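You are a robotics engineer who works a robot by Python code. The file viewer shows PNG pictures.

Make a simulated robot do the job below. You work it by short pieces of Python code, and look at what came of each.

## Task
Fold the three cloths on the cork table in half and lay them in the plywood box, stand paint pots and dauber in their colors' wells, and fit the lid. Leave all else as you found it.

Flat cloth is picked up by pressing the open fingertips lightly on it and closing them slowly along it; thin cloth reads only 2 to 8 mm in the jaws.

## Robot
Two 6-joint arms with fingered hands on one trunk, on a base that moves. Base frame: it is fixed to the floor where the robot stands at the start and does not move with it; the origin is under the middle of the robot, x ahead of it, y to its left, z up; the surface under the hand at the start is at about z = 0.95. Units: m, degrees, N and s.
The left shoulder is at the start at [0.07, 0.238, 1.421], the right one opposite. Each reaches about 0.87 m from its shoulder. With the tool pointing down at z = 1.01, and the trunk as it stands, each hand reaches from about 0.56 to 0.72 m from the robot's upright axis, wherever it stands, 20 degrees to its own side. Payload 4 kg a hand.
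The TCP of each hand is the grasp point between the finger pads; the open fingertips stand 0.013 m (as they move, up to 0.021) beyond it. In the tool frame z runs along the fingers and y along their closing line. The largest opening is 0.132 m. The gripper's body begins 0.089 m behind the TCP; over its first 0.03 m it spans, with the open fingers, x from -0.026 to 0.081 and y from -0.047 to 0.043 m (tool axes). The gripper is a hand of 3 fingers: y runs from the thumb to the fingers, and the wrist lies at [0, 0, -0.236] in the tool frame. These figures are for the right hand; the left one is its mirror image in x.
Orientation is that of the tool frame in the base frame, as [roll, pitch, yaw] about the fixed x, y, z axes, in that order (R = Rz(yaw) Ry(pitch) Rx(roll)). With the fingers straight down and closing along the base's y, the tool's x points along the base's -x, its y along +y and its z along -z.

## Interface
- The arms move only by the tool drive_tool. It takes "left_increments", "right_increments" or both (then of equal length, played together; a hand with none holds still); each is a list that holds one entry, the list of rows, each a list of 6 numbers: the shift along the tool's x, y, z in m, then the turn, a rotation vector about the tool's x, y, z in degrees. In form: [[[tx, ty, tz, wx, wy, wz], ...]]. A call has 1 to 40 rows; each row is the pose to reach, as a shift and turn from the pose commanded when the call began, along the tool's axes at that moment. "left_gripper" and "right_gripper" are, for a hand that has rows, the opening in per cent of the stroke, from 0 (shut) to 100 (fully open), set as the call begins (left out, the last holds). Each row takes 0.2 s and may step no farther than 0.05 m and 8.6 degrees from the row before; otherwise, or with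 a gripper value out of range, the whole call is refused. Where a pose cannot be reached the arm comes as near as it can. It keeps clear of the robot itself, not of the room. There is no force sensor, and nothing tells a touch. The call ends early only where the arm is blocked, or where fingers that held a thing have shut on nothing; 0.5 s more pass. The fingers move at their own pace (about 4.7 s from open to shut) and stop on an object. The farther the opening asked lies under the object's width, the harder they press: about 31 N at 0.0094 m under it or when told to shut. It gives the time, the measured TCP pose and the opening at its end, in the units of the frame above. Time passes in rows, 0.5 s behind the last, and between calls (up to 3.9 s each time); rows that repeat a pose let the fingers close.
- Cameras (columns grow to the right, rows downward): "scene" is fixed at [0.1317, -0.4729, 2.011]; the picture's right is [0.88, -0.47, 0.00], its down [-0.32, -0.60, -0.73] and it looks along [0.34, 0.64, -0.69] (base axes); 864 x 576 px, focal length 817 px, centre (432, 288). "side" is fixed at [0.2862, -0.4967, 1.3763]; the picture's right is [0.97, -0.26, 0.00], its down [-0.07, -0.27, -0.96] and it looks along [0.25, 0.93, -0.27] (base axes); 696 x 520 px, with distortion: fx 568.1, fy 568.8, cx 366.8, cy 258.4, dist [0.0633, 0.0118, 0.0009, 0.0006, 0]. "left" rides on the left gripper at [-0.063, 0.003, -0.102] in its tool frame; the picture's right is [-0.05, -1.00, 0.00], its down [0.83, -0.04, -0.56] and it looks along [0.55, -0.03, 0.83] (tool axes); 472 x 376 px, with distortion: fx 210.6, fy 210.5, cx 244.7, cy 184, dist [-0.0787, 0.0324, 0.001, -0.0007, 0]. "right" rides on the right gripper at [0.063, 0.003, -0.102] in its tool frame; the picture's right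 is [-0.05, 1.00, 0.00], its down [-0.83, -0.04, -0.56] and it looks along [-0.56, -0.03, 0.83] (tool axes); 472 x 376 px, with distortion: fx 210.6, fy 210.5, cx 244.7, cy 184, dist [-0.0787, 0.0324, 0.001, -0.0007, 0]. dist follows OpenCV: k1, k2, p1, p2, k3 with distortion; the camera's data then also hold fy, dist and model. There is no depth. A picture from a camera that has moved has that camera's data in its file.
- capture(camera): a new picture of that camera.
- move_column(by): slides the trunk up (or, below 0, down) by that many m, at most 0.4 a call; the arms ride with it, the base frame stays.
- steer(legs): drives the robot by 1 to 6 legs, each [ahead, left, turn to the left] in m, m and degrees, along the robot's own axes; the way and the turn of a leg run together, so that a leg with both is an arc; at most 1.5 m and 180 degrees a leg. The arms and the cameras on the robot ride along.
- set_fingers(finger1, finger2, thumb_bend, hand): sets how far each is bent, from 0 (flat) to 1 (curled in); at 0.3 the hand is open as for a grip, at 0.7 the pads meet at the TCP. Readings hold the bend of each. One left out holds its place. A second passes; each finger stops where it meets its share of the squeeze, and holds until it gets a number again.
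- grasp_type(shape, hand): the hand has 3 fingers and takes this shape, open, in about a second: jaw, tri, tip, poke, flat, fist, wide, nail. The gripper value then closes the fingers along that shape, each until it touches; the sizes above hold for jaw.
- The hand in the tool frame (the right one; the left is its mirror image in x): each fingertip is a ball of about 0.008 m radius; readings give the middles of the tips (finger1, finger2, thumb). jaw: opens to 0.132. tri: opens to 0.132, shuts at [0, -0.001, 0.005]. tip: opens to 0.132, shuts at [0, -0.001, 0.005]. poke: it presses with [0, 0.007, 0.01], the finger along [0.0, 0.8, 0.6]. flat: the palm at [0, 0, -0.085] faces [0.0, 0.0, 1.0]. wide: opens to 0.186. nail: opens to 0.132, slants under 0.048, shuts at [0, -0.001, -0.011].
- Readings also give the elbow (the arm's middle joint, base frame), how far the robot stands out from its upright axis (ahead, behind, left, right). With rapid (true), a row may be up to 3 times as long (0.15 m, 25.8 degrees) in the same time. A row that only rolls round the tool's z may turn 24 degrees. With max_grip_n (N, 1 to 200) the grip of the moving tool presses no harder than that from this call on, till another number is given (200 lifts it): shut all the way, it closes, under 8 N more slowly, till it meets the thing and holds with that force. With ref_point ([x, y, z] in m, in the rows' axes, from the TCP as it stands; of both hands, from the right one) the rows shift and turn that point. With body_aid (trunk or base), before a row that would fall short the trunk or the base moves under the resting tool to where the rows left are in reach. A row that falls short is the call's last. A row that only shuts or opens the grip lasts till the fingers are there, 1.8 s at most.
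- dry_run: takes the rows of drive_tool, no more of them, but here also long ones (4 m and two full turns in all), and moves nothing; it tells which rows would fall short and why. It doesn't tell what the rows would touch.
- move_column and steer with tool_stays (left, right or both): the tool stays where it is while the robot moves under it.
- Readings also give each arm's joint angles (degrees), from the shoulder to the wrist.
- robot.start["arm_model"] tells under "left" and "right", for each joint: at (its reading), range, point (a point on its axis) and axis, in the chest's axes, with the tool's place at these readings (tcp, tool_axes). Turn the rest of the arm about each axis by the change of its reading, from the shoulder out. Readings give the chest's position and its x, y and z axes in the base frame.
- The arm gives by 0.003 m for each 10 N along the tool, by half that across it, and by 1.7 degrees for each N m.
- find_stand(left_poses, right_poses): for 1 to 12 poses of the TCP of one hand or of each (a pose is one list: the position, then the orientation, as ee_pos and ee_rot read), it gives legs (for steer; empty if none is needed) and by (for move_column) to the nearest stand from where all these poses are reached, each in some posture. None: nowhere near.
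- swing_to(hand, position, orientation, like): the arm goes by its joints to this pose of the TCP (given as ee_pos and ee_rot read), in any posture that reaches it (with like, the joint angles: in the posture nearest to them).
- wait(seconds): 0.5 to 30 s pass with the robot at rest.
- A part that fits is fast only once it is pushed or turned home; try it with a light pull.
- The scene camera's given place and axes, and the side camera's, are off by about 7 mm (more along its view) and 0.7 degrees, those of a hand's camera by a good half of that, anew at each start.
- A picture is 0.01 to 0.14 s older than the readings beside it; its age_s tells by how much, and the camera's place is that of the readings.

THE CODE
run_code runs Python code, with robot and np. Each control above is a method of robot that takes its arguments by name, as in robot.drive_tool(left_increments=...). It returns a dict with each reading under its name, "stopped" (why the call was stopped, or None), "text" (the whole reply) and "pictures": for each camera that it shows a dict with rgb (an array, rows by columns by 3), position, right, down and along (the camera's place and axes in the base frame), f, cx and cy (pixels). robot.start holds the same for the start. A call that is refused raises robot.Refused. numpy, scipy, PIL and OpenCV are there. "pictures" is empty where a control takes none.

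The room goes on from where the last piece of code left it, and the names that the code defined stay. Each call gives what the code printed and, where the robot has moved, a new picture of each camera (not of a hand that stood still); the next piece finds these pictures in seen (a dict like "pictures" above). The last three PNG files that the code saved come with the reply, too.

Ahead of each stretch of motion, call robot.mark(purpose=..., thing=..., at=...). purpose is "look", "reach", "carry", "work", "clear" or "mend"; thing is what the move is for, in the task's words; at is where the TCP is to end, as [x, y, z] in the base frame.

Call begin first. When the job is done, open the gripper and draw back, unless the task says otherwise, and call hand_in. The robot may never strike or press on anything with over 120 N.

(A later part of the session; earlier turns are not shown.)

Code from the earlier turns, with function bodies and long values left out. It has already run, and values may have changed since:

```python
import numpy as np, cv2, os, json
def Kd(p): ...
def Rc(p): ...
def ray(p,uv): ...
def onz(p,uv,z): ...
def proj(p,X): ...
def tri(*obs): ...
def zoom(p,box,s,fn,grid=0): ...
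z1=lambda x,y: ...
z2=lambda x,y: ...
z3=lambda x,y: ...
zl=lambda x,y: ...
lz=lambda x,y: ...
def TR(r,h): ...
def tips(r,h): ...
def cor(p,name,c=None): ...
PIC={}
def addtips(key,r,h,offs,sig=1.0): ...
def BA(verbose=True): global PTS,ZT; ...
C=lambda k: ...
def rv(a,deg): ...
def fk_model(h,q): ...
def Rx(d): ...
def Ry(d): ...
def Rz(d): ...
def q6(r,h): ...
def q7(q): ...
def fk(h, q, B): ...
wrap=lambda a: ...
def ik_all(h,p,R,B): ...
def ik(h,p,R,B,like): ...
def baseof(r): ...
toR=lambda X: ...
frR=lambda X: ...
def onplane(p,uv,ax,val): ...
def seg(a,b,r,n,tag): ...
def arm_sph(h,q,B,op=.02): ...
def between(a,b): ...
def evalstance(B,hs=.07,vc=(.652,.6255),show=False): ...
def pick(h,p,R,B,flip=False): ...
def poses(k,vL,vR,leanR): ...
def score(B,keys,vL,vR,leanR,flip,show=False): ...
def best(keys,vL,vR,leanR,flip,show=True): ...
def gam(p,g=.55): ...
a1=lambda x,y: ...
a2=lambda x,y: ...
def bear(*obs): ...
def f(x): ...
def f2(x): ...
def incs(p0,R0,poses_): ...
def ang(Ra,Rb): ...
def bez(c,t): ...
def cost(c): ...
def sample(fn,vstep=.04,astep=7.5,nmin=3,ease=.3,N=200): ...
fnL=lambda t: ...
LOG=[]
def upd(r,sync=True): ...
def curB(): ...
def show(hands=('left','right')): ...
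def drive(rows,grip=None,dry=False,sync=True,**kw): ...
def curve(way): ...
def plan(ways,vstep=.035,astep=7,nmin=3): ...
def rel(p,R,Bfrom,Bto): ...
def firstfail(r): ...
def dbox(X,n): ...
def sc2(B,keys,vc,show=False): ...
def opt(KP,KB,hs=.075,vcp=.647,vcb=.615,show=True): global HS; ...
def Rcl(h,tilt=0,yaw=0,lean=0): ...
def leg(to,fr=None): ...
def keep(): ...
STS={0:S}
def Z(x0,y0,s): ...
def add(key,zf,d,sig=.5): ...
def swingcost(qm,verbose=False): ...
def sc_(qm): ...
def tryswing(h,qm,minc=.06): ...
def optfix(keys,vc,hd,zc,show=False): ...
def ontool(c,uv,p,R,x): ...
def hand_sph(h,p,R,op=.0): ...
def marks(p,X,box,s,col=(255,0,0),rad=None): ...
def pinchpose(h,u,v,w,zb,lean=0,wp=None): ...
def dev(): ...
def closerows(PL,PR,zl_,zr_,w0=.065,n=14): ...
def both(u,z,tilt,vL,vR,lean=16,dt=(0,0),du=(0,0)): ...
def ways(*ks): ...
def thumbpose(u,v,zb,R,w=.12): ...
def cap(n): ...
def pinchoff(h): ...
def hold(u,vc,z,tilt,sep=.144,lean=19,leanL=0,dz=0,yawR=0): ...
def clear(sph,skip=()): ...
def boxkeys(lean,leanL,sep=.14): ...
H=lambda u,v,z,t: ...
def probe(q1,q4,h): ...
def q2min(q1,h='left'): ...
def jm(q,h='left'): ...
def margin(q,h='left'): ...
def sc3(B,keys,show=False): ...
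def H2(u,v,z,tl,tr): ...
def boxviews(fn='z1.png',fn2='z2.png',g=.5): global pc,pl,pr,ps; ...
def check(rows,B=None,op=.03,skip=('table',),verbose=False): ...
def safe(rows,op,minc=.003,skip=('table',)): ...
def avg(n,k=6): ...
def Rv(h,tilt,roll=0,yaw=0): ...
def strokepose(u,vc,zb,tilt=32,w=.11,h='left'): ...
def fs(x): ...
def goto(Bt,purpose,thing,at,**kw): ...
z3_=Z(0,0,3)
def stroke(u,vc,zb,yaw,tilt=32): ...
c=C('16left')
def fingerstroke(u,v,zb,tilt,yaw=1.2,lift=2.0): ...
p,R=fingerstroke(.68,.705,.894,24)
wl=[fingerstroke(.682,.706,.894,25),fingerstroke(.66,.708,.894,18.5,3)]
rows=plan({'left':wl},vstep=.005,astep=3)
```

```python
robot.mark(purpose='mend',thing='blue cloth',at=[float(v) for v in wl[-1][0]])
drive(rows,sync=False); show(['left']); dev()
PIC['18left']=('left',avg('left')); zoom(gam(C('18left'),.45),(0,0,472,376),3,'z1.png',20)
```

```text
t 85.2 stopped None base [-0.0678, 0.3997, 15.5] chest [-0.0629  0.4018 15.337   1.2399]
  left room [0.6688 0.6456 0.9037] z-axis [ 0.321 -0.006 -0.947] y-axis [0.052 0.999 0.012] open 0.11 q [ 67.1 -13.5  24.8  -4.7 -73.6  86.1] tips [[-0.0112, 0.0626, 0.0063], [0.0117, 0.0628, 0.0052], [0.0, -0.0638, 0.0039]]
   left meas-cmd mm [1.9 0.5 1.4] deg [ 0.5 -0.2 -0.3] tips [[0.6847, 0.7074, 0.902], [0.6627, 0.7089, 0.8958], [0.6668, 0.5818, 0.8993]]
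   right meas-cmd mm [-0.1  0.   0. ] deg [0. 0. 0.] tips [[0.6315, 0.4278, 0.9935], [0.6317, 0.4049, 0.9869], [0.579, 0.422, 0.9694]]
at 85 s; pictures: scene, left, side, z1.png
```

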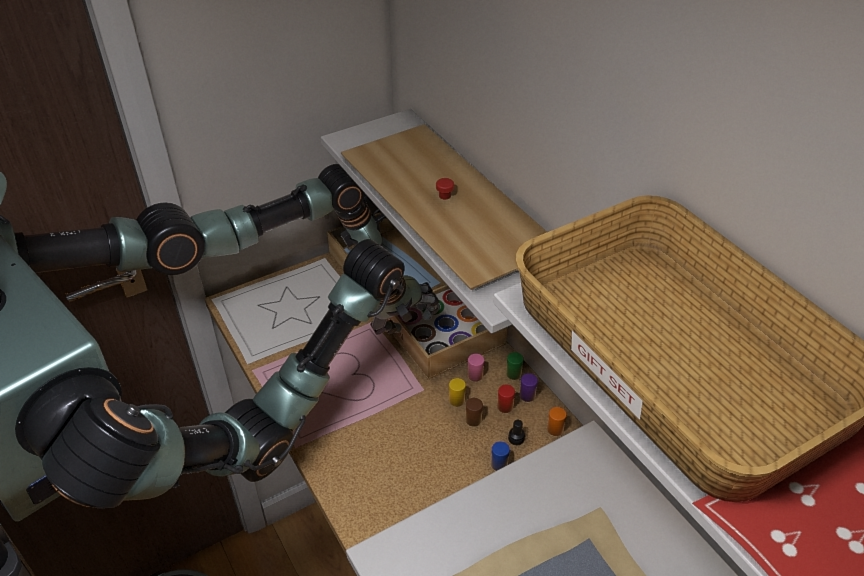

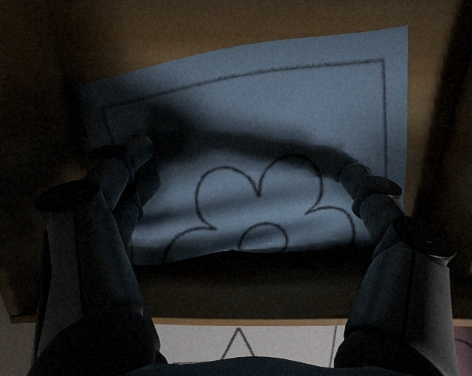

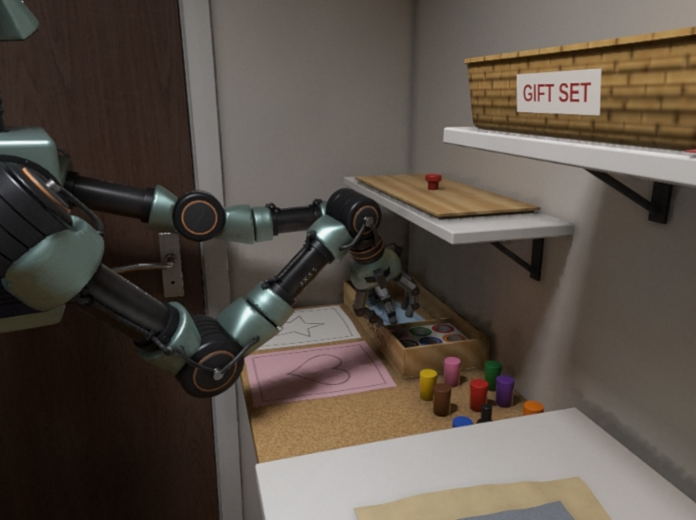

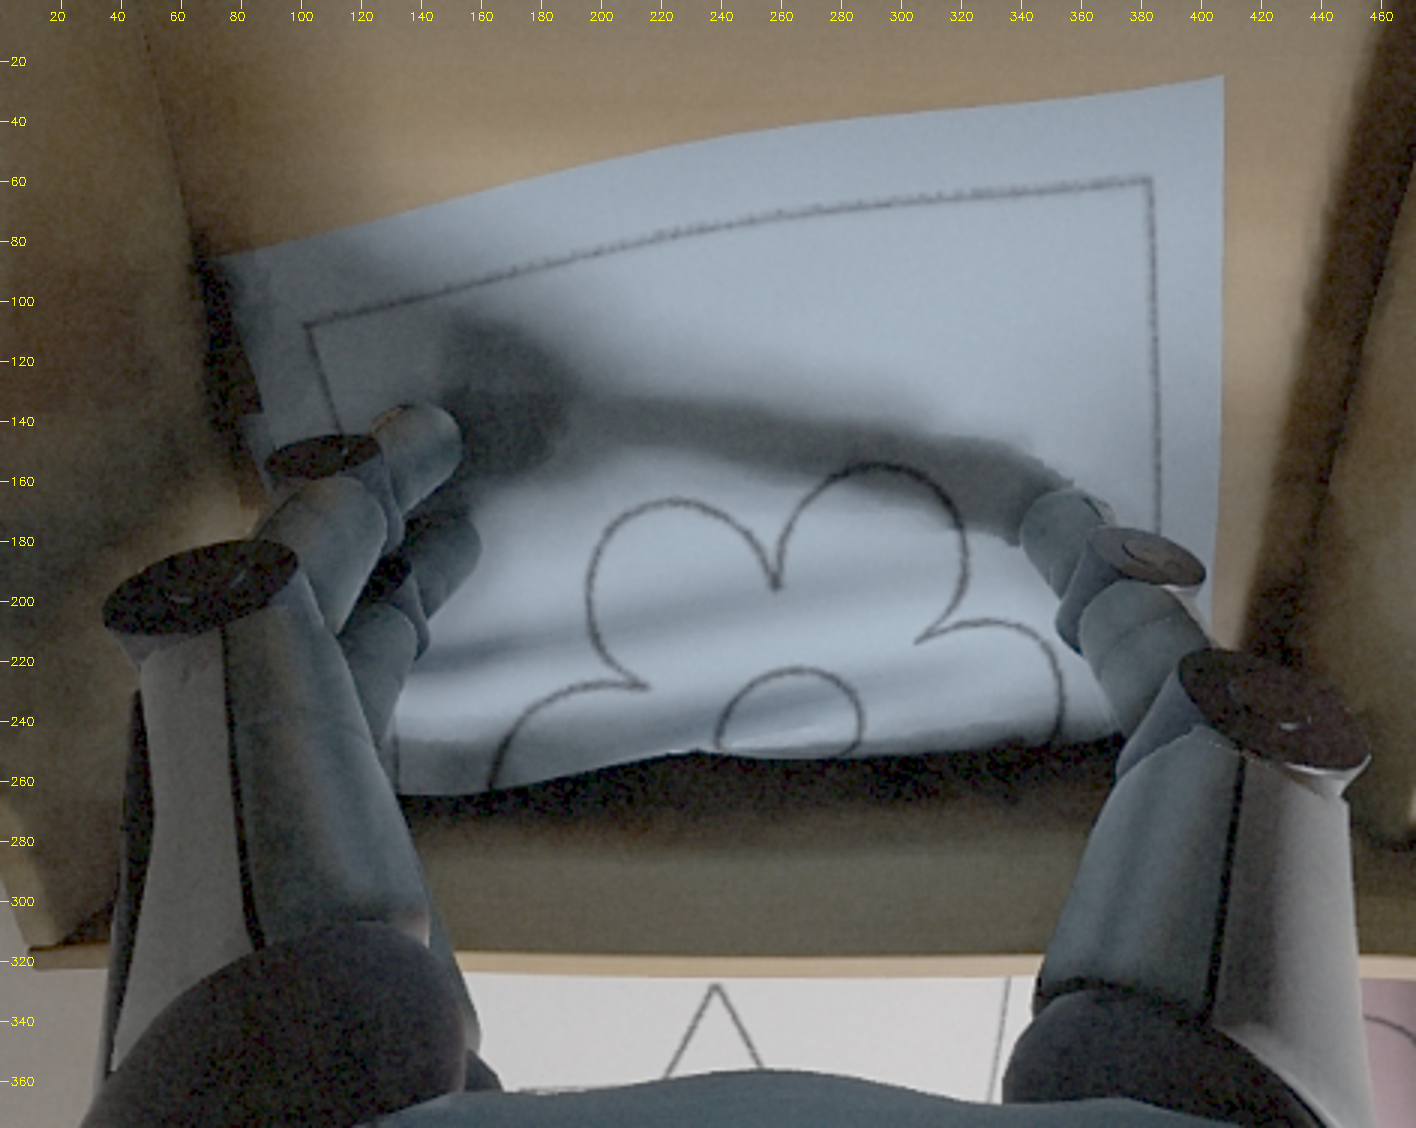

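```python
c=C('18left')
for n,uv,z in [('top L',(210,260),.892),('top inner L',(305,325),.892),('top R',(1224,76),.892),('bottom L',(246,414),.891),('fold L',(420,797),.905),('fold mid',(790,757),.905),('fold R',(1115,737),.897)]: print(n,toR(onz(c,z3_(*uv),z)))
zoom(gam(c,.3),(40,60,160,200),7,'z1.png',20)
ps=cor(avg('side'),'side'); zoom(gam(ps,.5),(335,250,455,350),8,'z2.png',20)
```

```text
top L [0.7196 0.7514 0.892 ]
top inner L [0.7072 0.7342 0.892 ]
top R [0.7518 0.5583 0.892 ]
bottom L [0.6898 0.7505 0.891 ]
fold L [0.608 0.717 0.905]
fold mid [0.6191 0.6363 0.905 ]
fold R [0.6182 0.5607 0.897 ]
at 85 s; pictures: z1.png, z2.png
```

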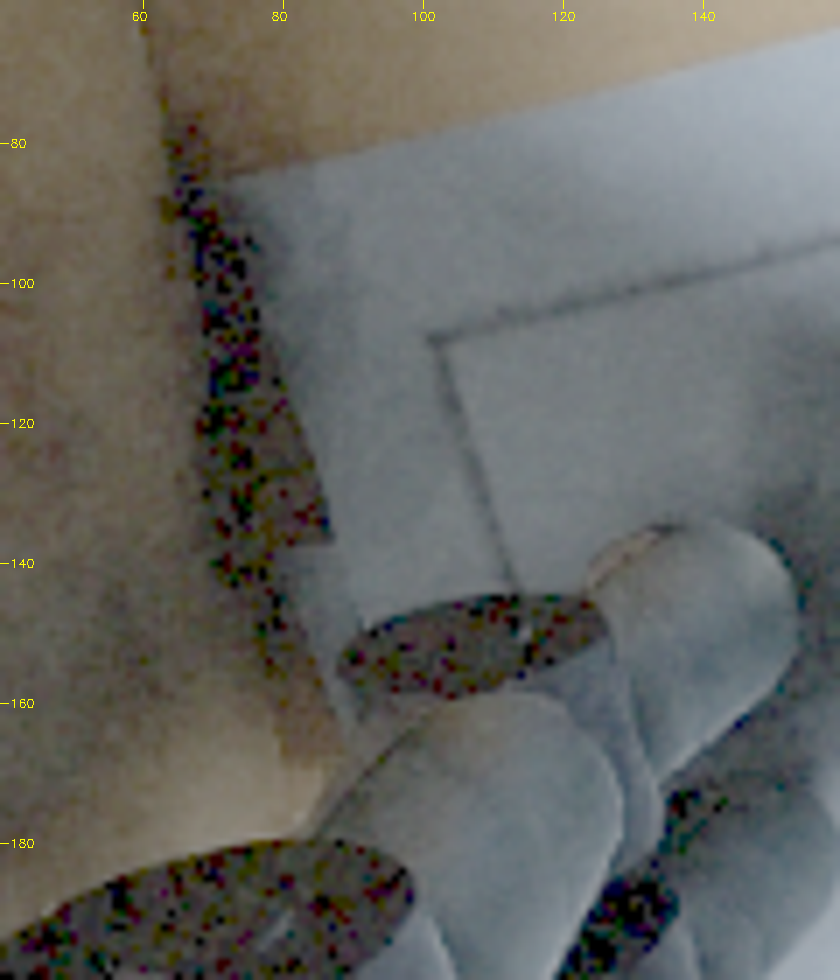

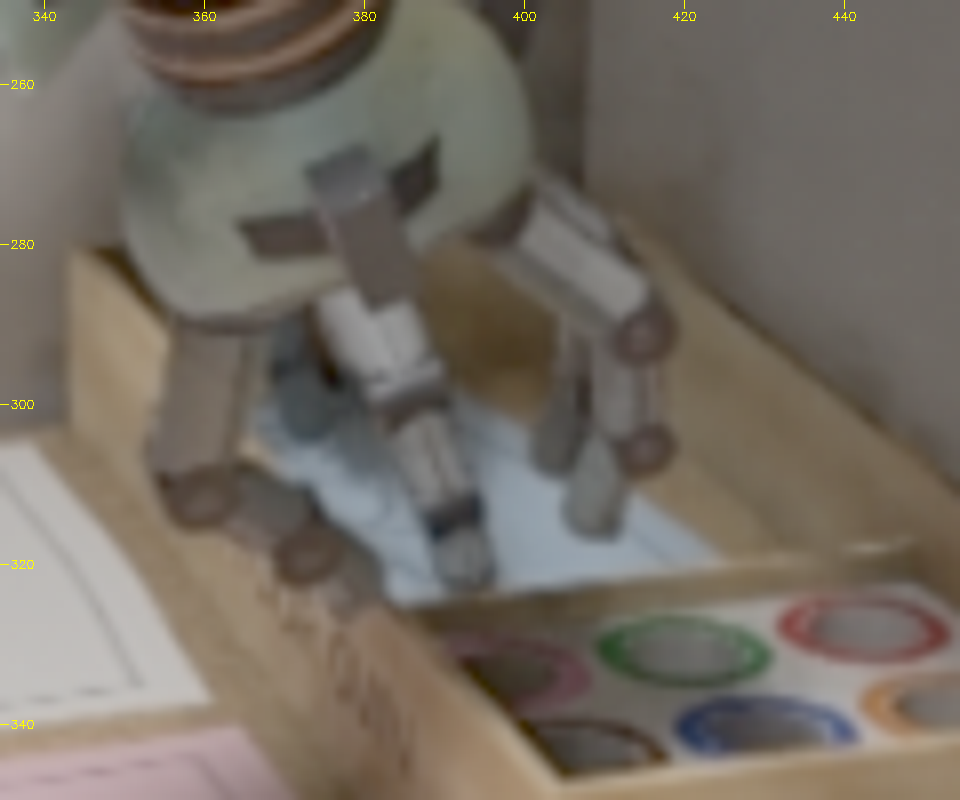

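```python
FS=lambda u,v,z,t:fingerstroke(u,v,z,t,3,3)
a=plan({'left':[FS(.663,.71,.908,20),FS(.69,.72,.914,27),FS(.719,.724,.906,34),FS(.719,.724,.8928,34)]},vstep=.011,astep=4)['left']
b=[FS(.719-.022*s,.724,.8928,34-5*s) for s in(0,.1,.3,.55,.78,.94,1)]
rows={'left':a+b}
if safe(rows,.11):
    robot.mark(purpose='mend',thing='blue cloth',at=[float(v) for v in b[-1][0]])
    drive(rows,sync=False); show(['left']); dev()
    PIC['19left']=('left',avg('left')); zoom(gam(C('19left'),.45),(0,0,472,376),3,'z1.png',20)
```

```text
rows 18 {'left': [(0.0032, 'shelf', 'wrist', 2), (8.8, 2, array([ 64., -13.,  33.,  -3., -77.,  85.]))]} between (0.1266, 'wrist', 'cam', 0)
t 89.3 stopped None base [-0.0678, 0.3997, 15.5] chest [-0.063   0.4018 15.337   1.2397]
  left room [0.705  0.6618 0.905 ] z-axis [ 0.492 -0.014 -0.87 ] y-axis [0.053 0.998 0.014] open 0.1105 q [ 65.  -11.7  26.1  -2.7 -62.   83.8] tips [[-0.0112, 0.0626, 0.0063], [0.0124, 0.0638, 0.0051], [0.0, -0.0638, 0.0039]]
   left meas-cmd mm [3.3 0.7 2.4] deg [ 0.4 -0.5 -0. ] tips [[0.7212, 0.7236, 0.9059], [0.7002, 0.726, 0.8953], [0.7035, 0.598, 0.9007]]
   right meas-cmd mm [-0.1  0.   0.1] deg [0. 0. 0.] tips [[0.6315, 0.4278, 0.9936], [0.6317, 0.4049, 0.987], [0.579, 0.422, 0.9695]]
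at 89 s; pictures: scene, left, side, z1.png
```

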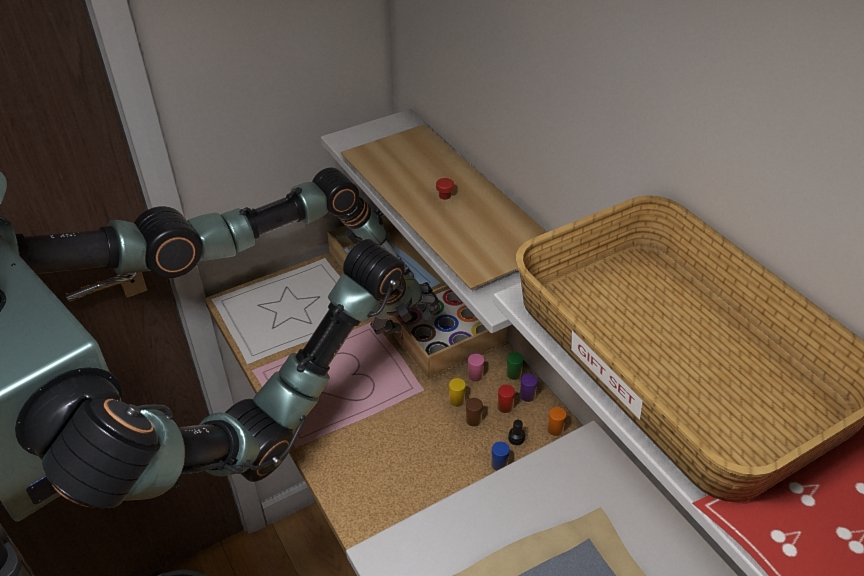

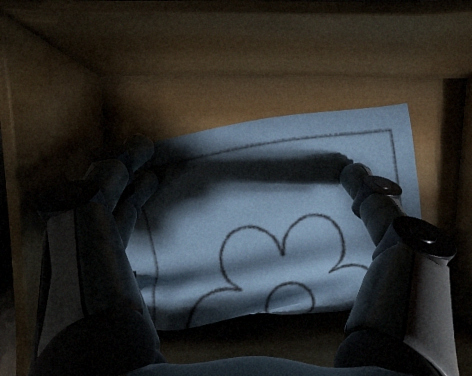

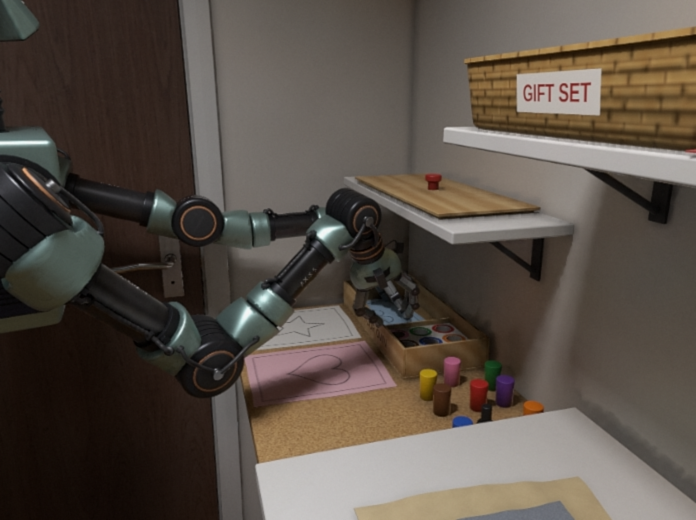

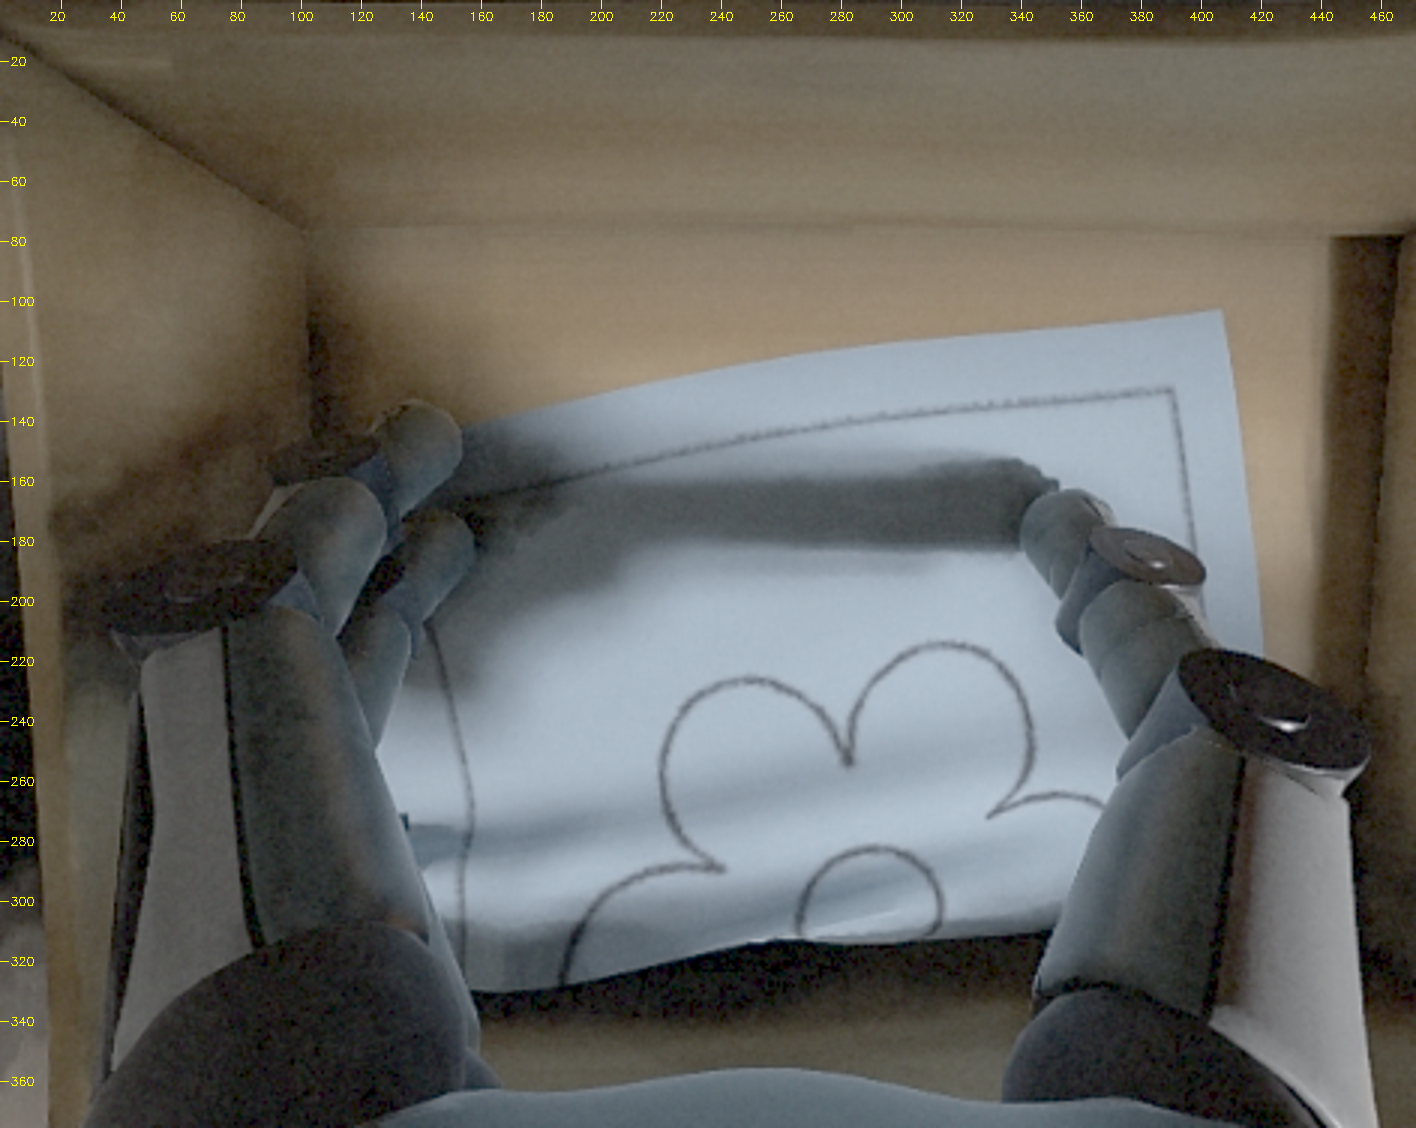

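```python
a=plan({'left':[FS(.697,.722,.906,29),FS(.675,.713,.911,25),FS(.659,.709,.904,20),FS(.657,.709,.893,18.5)]},vstep=.011,astep=4)['left']
b=[FS(.657+.022*s,.709-.002*s,.893,18.5+5*s) for s in(0,.1,.3,.55,.78,.94,1)]
rows={'left':a+b}
if safe(rows,.11):
    robot.mark(purpose='mend',thing='blue cloth',at=[float(v) for v in b[-1][0]])
    drive(rows,sync=False); show(['left']); dev()
    PIC['20left']=('left',avg('left')); zoom(gam(C('20left'),.45),(0,0,472,376),3,'z1.png',20)
```

```text
rows 17 {'left': [(0.0069, 'shelf', 'wrist', 6), (7.9, 5, array([ 61., -13.,  38.,  -4., -76.,  84.]))]} between (0.1266, 'wrist', 'cam', 16)
t 93.0 stopped None base [-0.0678, 0.3997, 15.5] chest [-0.0637  0.4018 15.337   1.2397]
  left room [0.686  0.6449 0.9047] z-axis [ 0.398 -0.016 -0.917] y-axis [0.047 0.999 0.003] open 0.1108 q [ 67.  -13.3  23.8  -3.8 -67.8  86.1] tips [[-0.0112, 0.0626, 0.0063], [0.0124, 0.0638, 0.0051], [0.0, -0.0638, 0.0039]]
   left meas-cmd mm [1.3 0.8 2. ] deg [ 0.5 -0.   0.3] tips [[0.7017, 0.7069, 0.9036], [0.6797, 0.7091, 0.8953], [0.6845, 0.5811, 0.9009]]
   right meas-cmd mm [-0.4  0.   0.3] deg [ 0.  -0.1 -0. ] tips [[0.6312, 0.4278, 0.9939], [0.6314, 0.4049, 0.9873], [0.5787, 0.4221, 0.9696]]
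at 93 s; pictures: scene, left, side, z1.png
```

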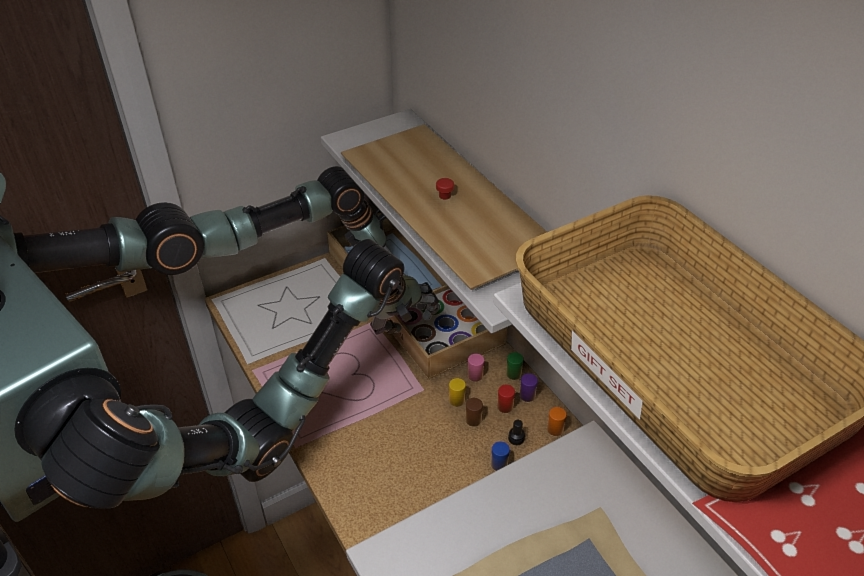

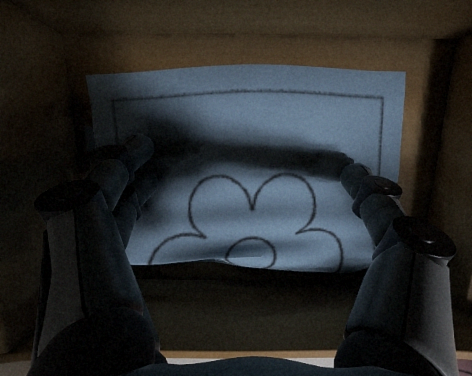

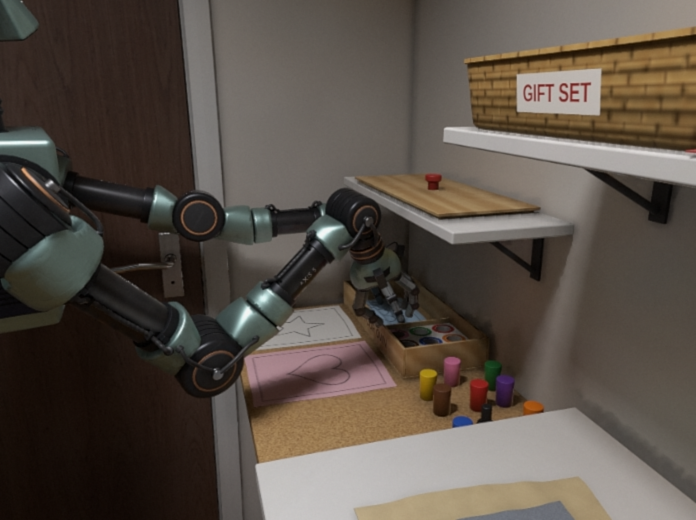

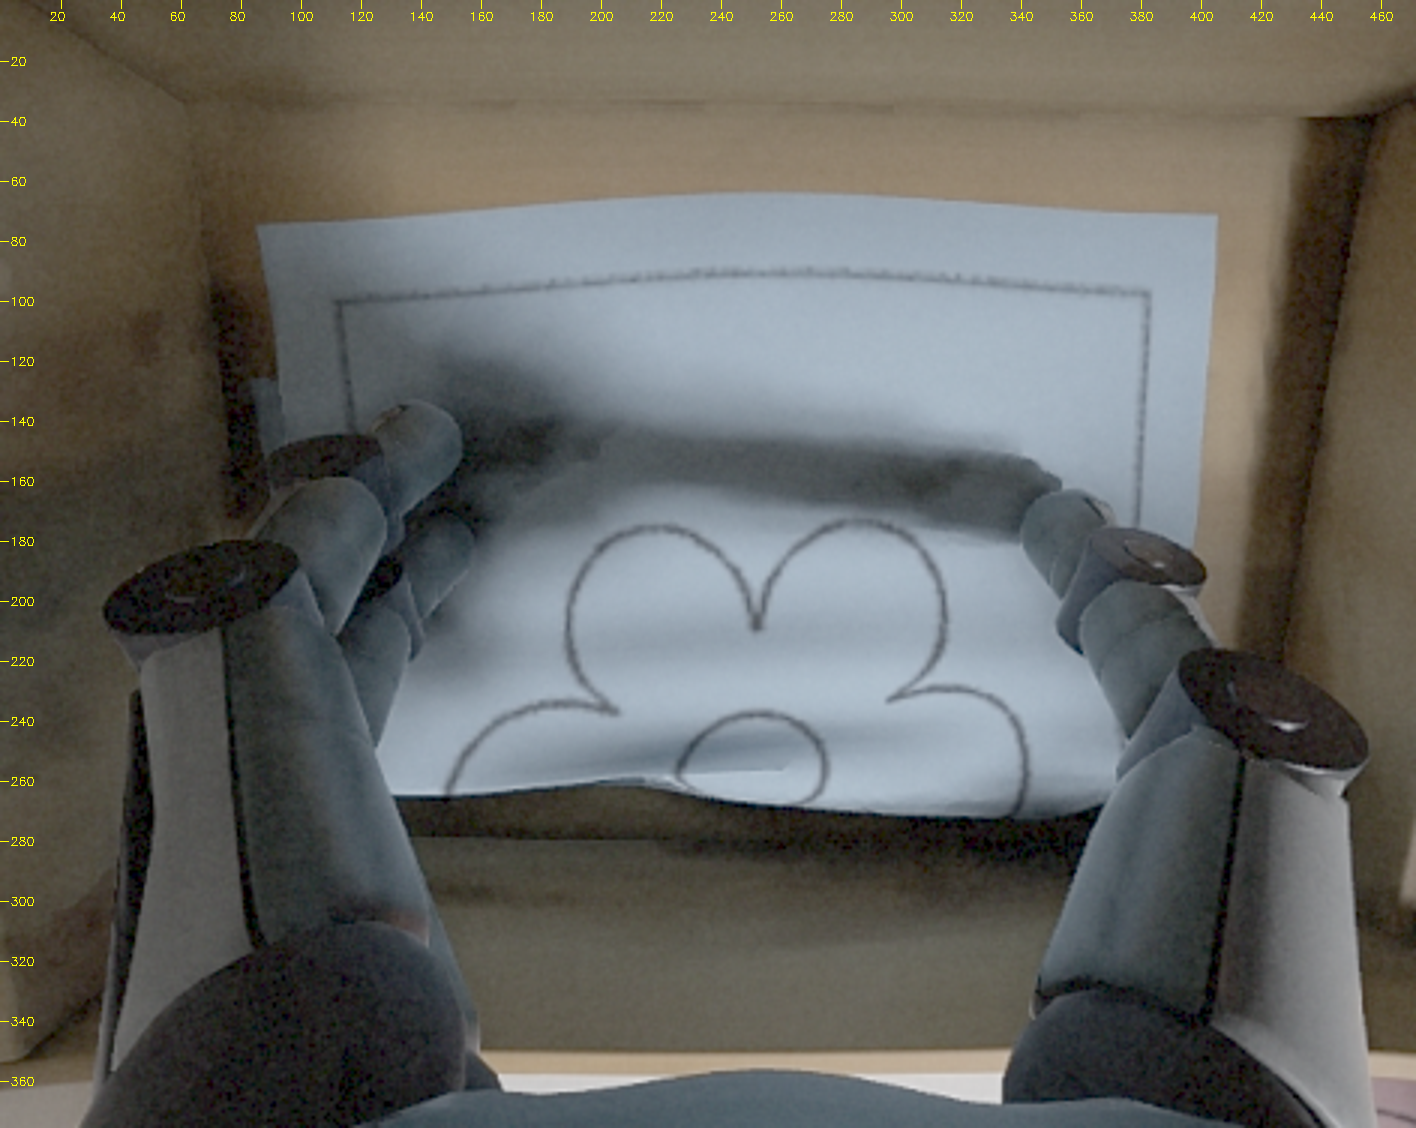

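```python
from PIL import Image
for n in ['scene','side','left']:
    p=cap(n); Image.fromarray(p['rgb']).save(f'/tmp/now_{n}.png')
show()
```

```text
t 93.0 stopped None base [-0.0678, 0.3997, 15.5] chest [-0.0637  0.4018 15.337   1.2397]
  left room [0.686  0.6449 0.9047] z-axis [ 0.398 -0.016 -0.917] y-axis [0.047 0.999 0.003] open 0.1108 q [ 67.  -13.3  23.8  -3.8 -67.8  86.1] tips [[-0.0112, 0.0626, 0.0063], [0.0124, 0.0638, 0.0051], [0.0, -0.0638, 0.0039]]
  right room [0.6039 0.418  0.9843] z-axis [ 0.396  0.264 -0.88 ] y-axis [ 0.918 -0.11   0.381] open 0.0408 q [  36.1  -12.    96.2   -2.3 -105.2   19.8] tips [[0.0121, 0.0276, 0.005], [-0.0118, 0.0278, 0.0048], [-0.0002, -0.0292, 0.004]]
at 93 s; pictures: now_scene.png, now_side.png, now_left.png
```

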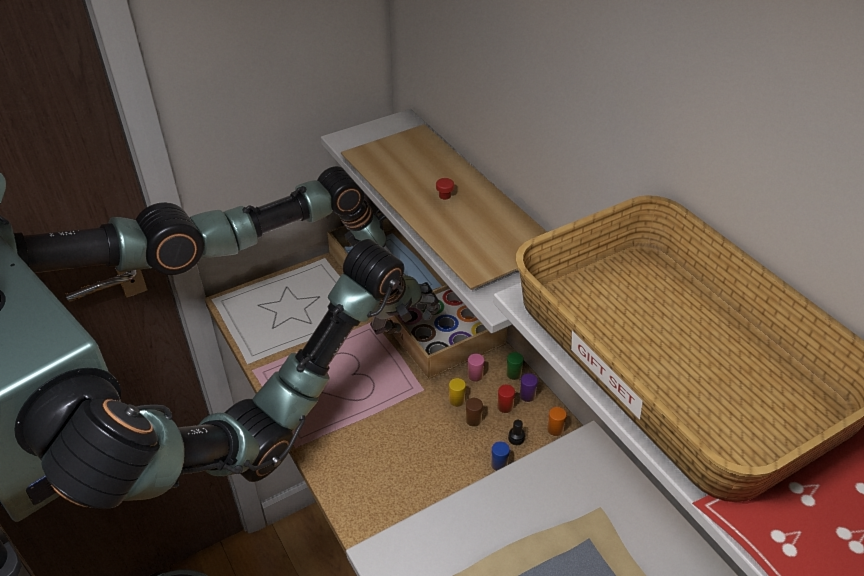

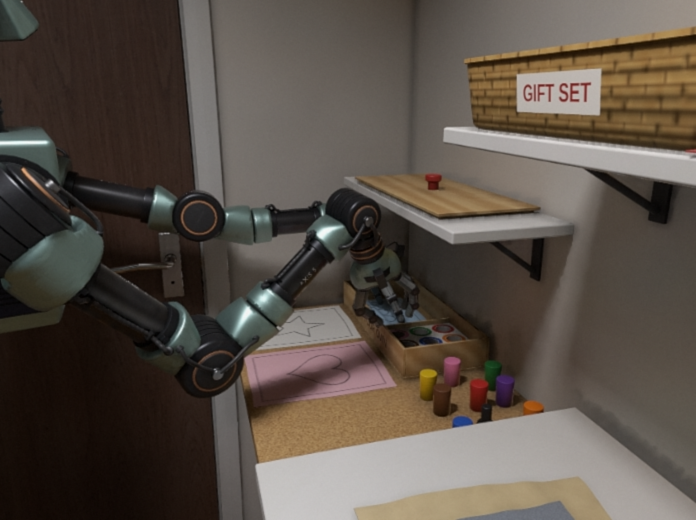

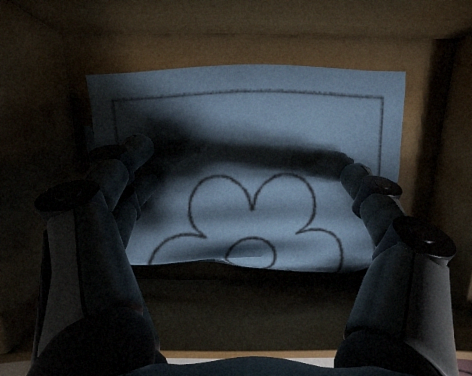

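```python
pl=cor(avg('left',12),'left'); pr=cor(avg('right',12),'right'); ps=cor(avg('side',12),'side'); pc=cor(avg('scene',12),'scene')
zoom(gam(pl,.6),(60,40,440,310),4,'z1.png',20)
zoom(gam(pr,.5),(0,0,472,376),3,'z2.png',20)
a=np.array(Image.fromarray(gam(ps,.5)['rgb'][240:360,335:455]).resize((840,840),Image.BICUBIC)); b=np.array(Image.fromarray(gam(pc,.5)['rgb'][200:330,325:455]).resize((840,840),Image.BICUBIC))
Image.fromarray(np.hstack([a,b])).save('z3.png')
for uv in [(87,75),(250,68),(405,72),(130,263),(250,260),(340,272),(400,200)]:
    print(uv,onplane(pl,uv,2,.889).round(4),onplane(pl,uv,2,.905).round(4))
```

```text
(87, 75) [0.7458 0.7445 0.889 ] [0.7407 0.7333 0.905 ]
(250, 68) [0.7494 0.6443 0.889 ] [0.7439 0.6449 0.905 ]
(405, 72) [0.7501 0.5466 0.889 ] [0.7445 0.5587 0.905 ]
(130, 263) [0.62   0.7288 0.889 ] [0.6297 0.7194 0.905 ]
(250, 260) [0.6232 0.6429 0.889 ] [0.6326 0.6436 0.905 ]
(340, 272) [0.6125 0.5766 0.889 ] [0.6232 0.5852 0.905 ]
(400, 200) [0.6671 0.5388 0.889 ] [0.6713 0.5519 0.905 ]
at 93 s; pictures: z1.png, z2.png, z3.png
```

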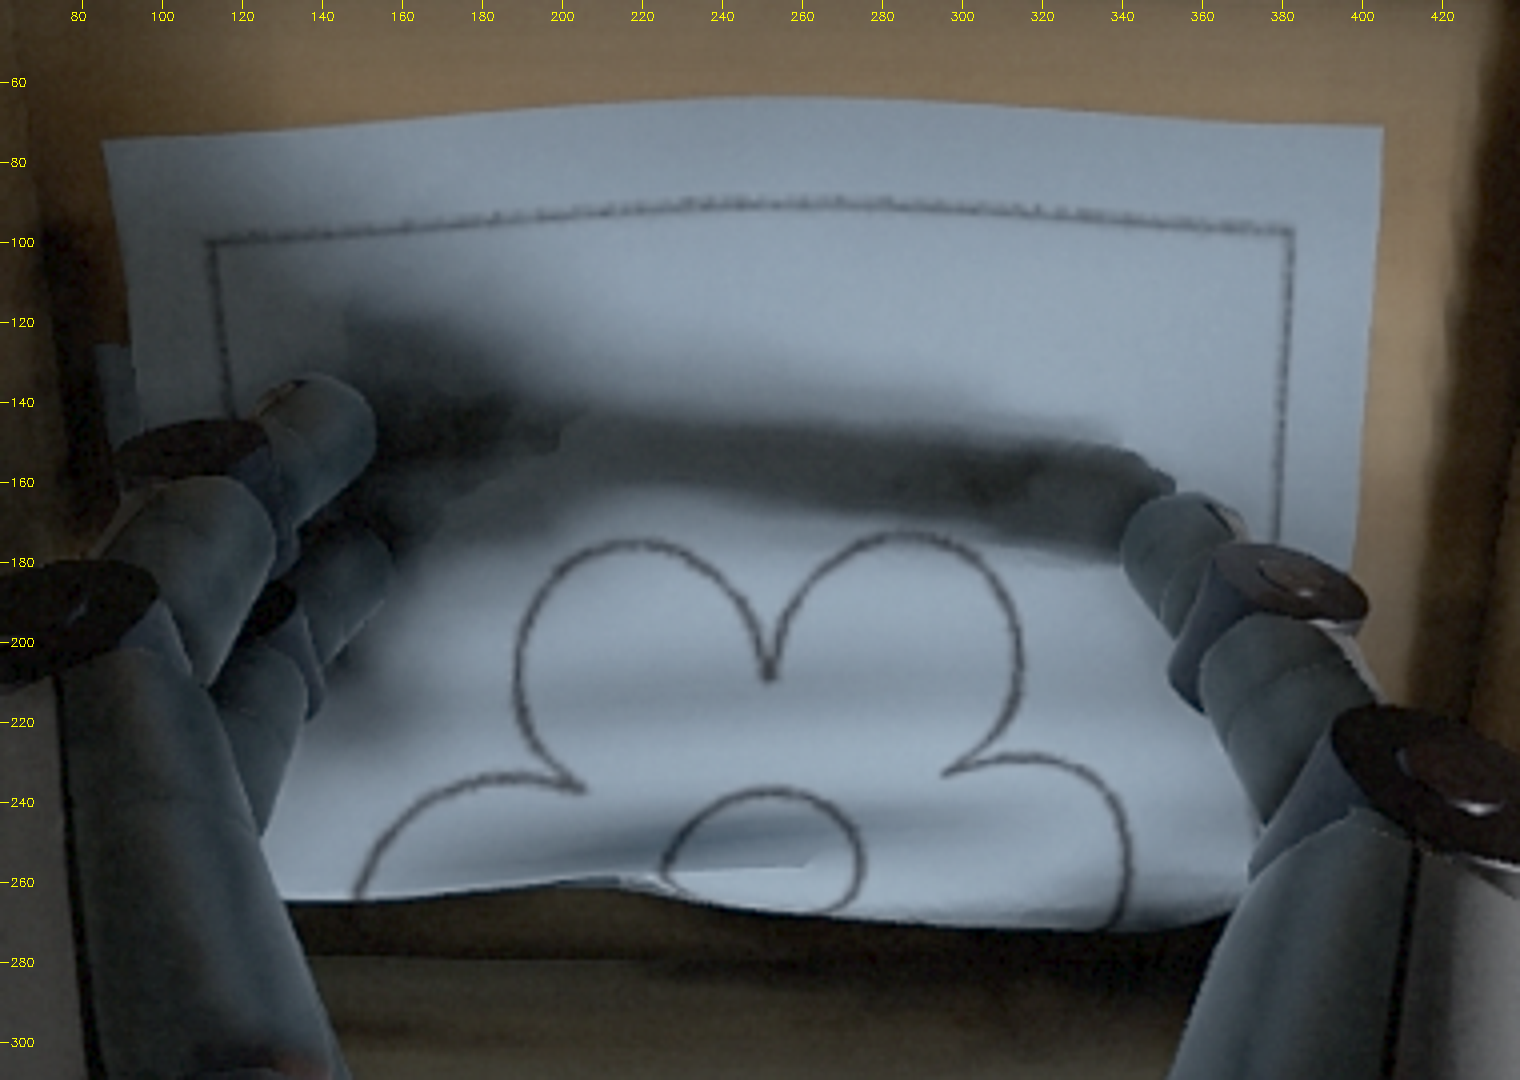

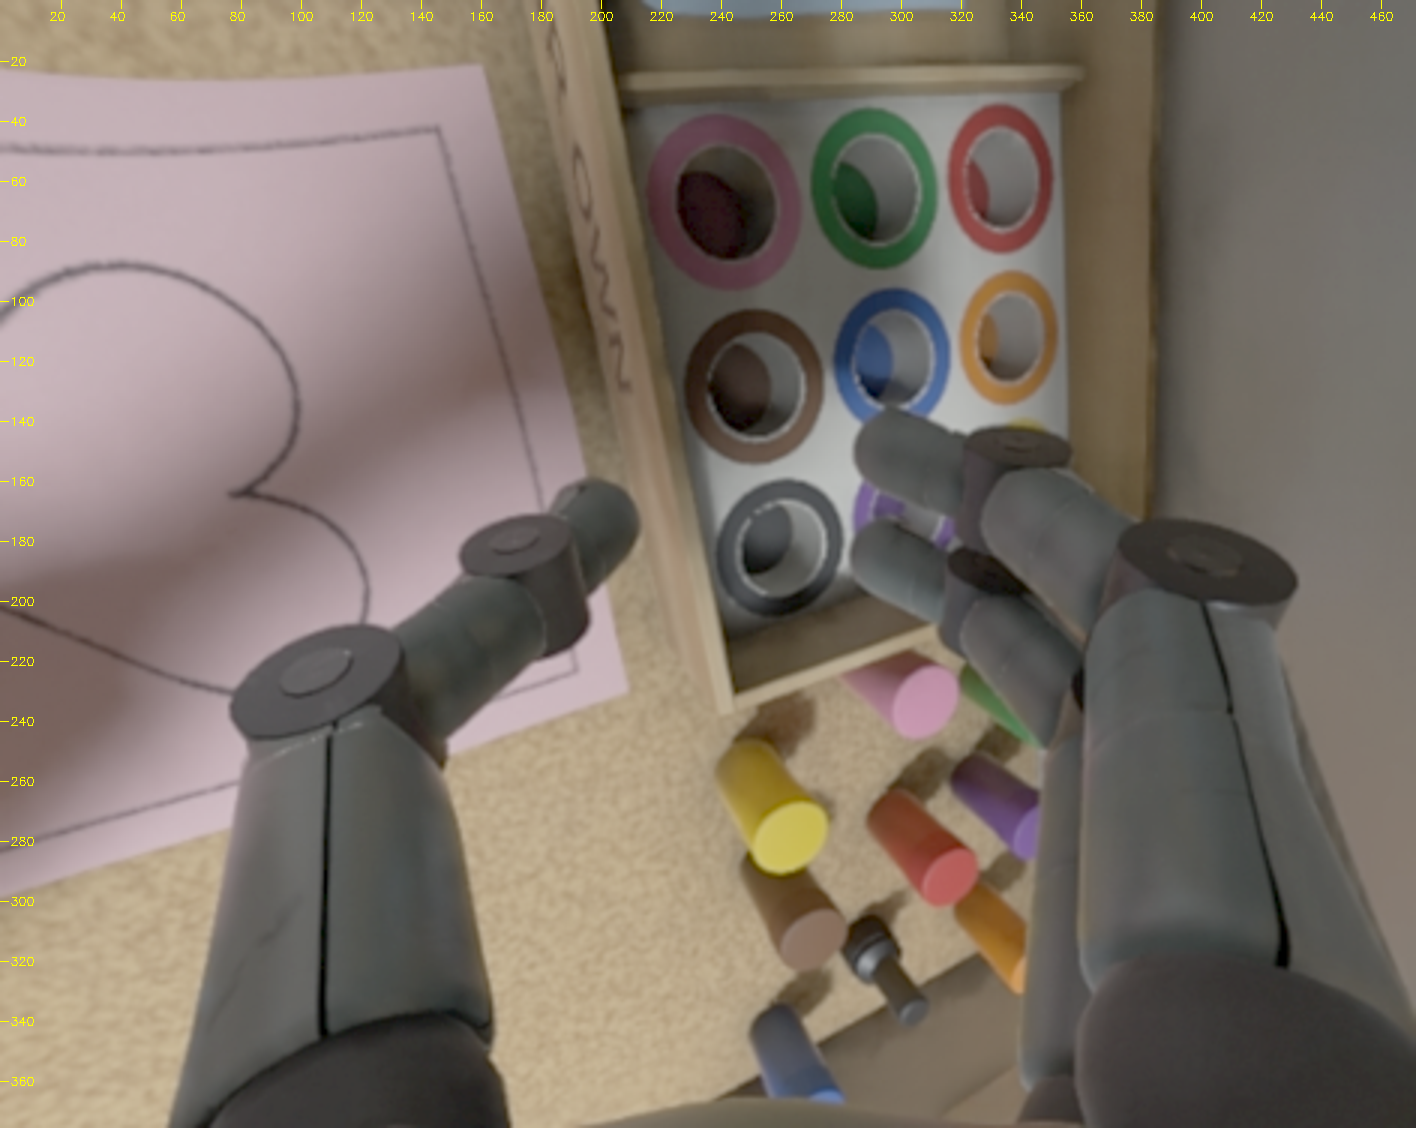

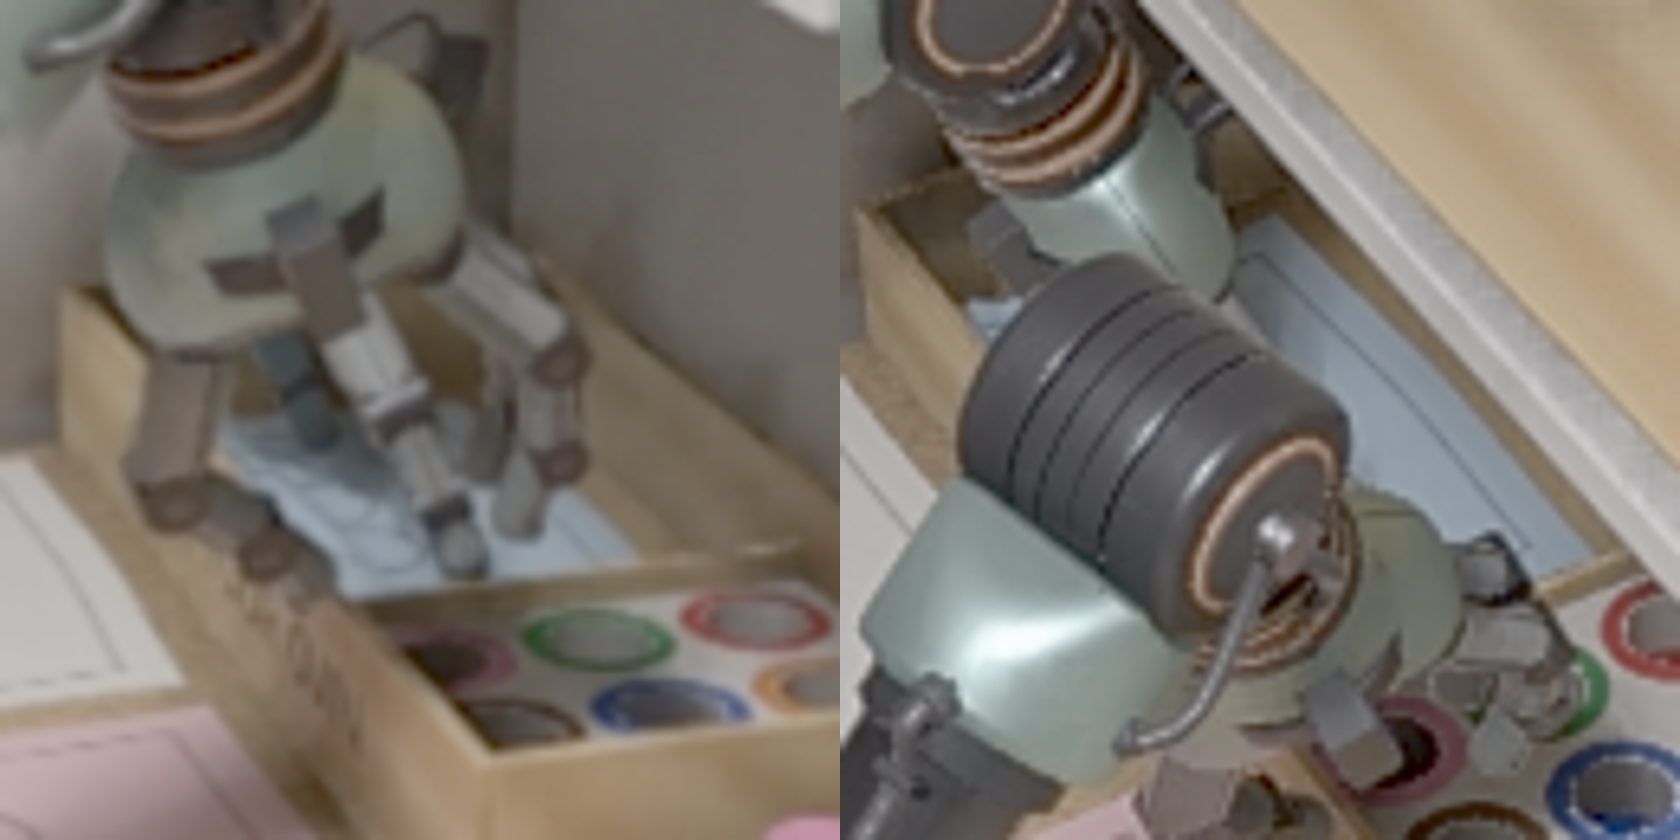

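```python
for L in LOG[-22:]:
    p,R=TR(L,'left'); z=toR(R[:,2])
    print(L['time'],'tcp',toR(p).round(4),'tilt',round(np.degrees(np.arctan2(z[0],-z[2])),1),'op',L['left_opening'],'tips',toR(tips(L,'left')).round(4).tolist(),L['stopped'])
print(list(PIC)[-30:], {k:v['time'] for k,v in STS.items()})
```

```text
21.5 tcp [0.4638 0.2971 0.8949] tilt 1.3 op 0.0224 tips [[0.4703, 0.2848, 0.8901], [0.4676, 0.3092, 0.8897], [0.4313, 0.2973, 0.8901]] None
25.2 tcp [0.4741 0.2975 0.9494] tilt 7.7 op 0.0 tips [[0.4788, 0.2856, 0.9443], [0.4784, 0.3096, 0.9446], [0.4667, 0.2973, 0.9442]] stopped in row 9 (left hand): the held thing left the tool; the commanded pose is now the measured one
30.2 tcp [0.4582 0.2811 0.8949] tilt 0.5 op 0.0619 tips [[0.4978, 0.2692, 0.8907], [0.4982, 0.2938, 0.8906], [0.4189, 0.2807, 0.8905]] None
33.5 tcp [0.4584 0.281  0.8942] tilt 0.3 op 0.116 tips [[0.526, 0.269, 0.8903], [0.5257, 0.2933, 0.8894], [0.3892, 0.2813, 0.8901]] None
35.7 tcp [0.4287 0.2743 0.8964] tilt 2.7 op 0.1199 tips [[0.4977, 0.263, 0.8951], [0.4971, 0.2871, 0.8946], [0.3599, 0.2743, 0.8886]] None
39.9 tcp [0.4541 0.2771 0.8949] tilt 0.8 op 0.04 tips [[0.4823, 0.2654, 0.8898], [0.4818, 0.289, 0.8901], [0.4251, 0.2775, 0.8905]] None
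44.4 tcp [0.4544 0.277  0.8926] tilt 0.8 op 0.0081 tips [[0.4513, 0.2652, 0.8912], [0.4513, 0.2887, 0.8903], [0.4371, 0.2774, 0.8914]] None
47.6 tcp [0.5438 0.2864 1.0416] tilt 25.9 op 0.0075 tips [[0.5416, 0.2746, 1.039], [0.5419, 0.2981, 1.0382], [0.5286, 0.2867, 1.0331]] None
51.3 tcp [0.6291 0.2923 1.0614] tilt 62.0 op 0.0073 tips [[0.6294, 0.2806, 1.0578], [0.629, 0.3041, 1.0579], [0.6226, 0.2922, 1.0466]] None
57.0 tcp [0.6997 0.7116 1.0619] tilt 62.0 op 0.0073 tips [[0.7, 0.6999, 1.0582], [0.6997, 0.7234, 1.0584], [0.6932, 0.7116, 1.0471]] None
62.2 tcp [0.6957 0.7062 0.9484] tilt 42.8 op 0.007 tips [[0.6948, 0.6945, 0.9448], [0.6945, 0.718, 0.9451], [0.6847, 0.7062, 0.9366]] None
64.1 tcp [0.6767 0.7061 0.9521] tilt 33.9 op 0.007 tips [[0.675, 0.6938, 0.9475], [0.673, 0.7182, 0.9486], [0.664, 0.706, 0.9421]] None
68.0 tcp [0.6265 0.7065 0.9985] tilt 29.9 op 0.0281 tips [[0.647, 0.695, 1.0038], [0.6481, 0.719, 1.0058], [0.6087, 0.707, 0.9836]] None
71.9 tcp [0.6673 0.6846 0.9816] tilt 38.5 op 0.1102 tips [[0.6842, 0.7459, 0.9879], [0.6651, 0.7471, 0.9751], [0.6661, 0.6204, 0.9735]] None
73.7 tcp [0.6669 0.6838 0.9817] tilt 38.5 op 0.1102 tips [[0.684, 0.7451, 0.9877], [0.665, 0.7463, 0.9749], [0.6655, 0.6196, 0.9738]] None
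76.5 tcp [0.706  0.64   0.9046] tilt 32.5 op 0.1102 tips [[0.7266, 0.7004, 0.9086], [0.7064, 0.7026, 0.8978], [0.7001, 0.5754, 0.8981]] None
79.7 tcp [0.6832 0.6551 0.9621] tilt 36.0 op 0.1097 tips [[0.6983, 0.7169, 0.9675], [0.6787, 0.7175, 0.9555], [0.6839, 0.5915, 0.9549]] None
81.6 tcp [0.7076 0.6401 0.904 ] tilt 32.5 op 0.1097 tips [[0.7284, 0.7005, 0.9078], [0.7082, 0.7027, 0.897], [0.7023, 0.5767, 0.8974]] None
83.0 tcp [0.6988 0.6417 0.9041] tilt 32.7 op 0.1108 tips [[0.7149, 0.7034, 0.9079], [0.6951, 0.7052, 0.8966], [0.6975, 0.5775, 0.8979]] None
85.2 tcp [0.6688 0.6456 0.9037] tilt 18.7 op 0.11 tips [[0.6847, 0.7074, 0.902], [0.6627, 0.7089, 0.8958], [0.6668, 0.5818, 0.8993]] None
89.3 tcp [0.705  0.6618 0.905 ] tilt 29.5 op 0.1105 tips [[0.7212, 0.7236, 0.9059], [0.7002, 0.726, 0.8953], [0.7035, 0.598, 0.9007]] None
93.0 tcp [0.686  0.6449 0.9047] tilt 23.5 op 0.1108 tips [[0.7017, 0.7069, 0.9036], [0.6797, 0.7091, 0.8953], [0.6845, 0.5811, 0.9009]] None
['9side', '10scene', '10right', '10left', '10side', '11scene', '11right', '11left', '11side', '12scene', '12right', '12left', '12side', '13scene', '13right', '13left', '13side', '14scene', '14right', '14left', '14side', '15left', '15scene', '15right', '15side', '16left', '17left', '18left', '19left', '20left'] {0: 0.0, 1: 2.2, 2: 8.8, 3: 13.8, 4: 16.5, 5: 21.5, 6: 25.2, 7: 33.5, 8: 35.7, 9: 44.4, 10: 47.6, 11: 51.3, 12: 57.0, 13: 62.2, 14: 68.0, 15: 73.7}
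at 93 s; pictures: none, as the robot has not moved
```

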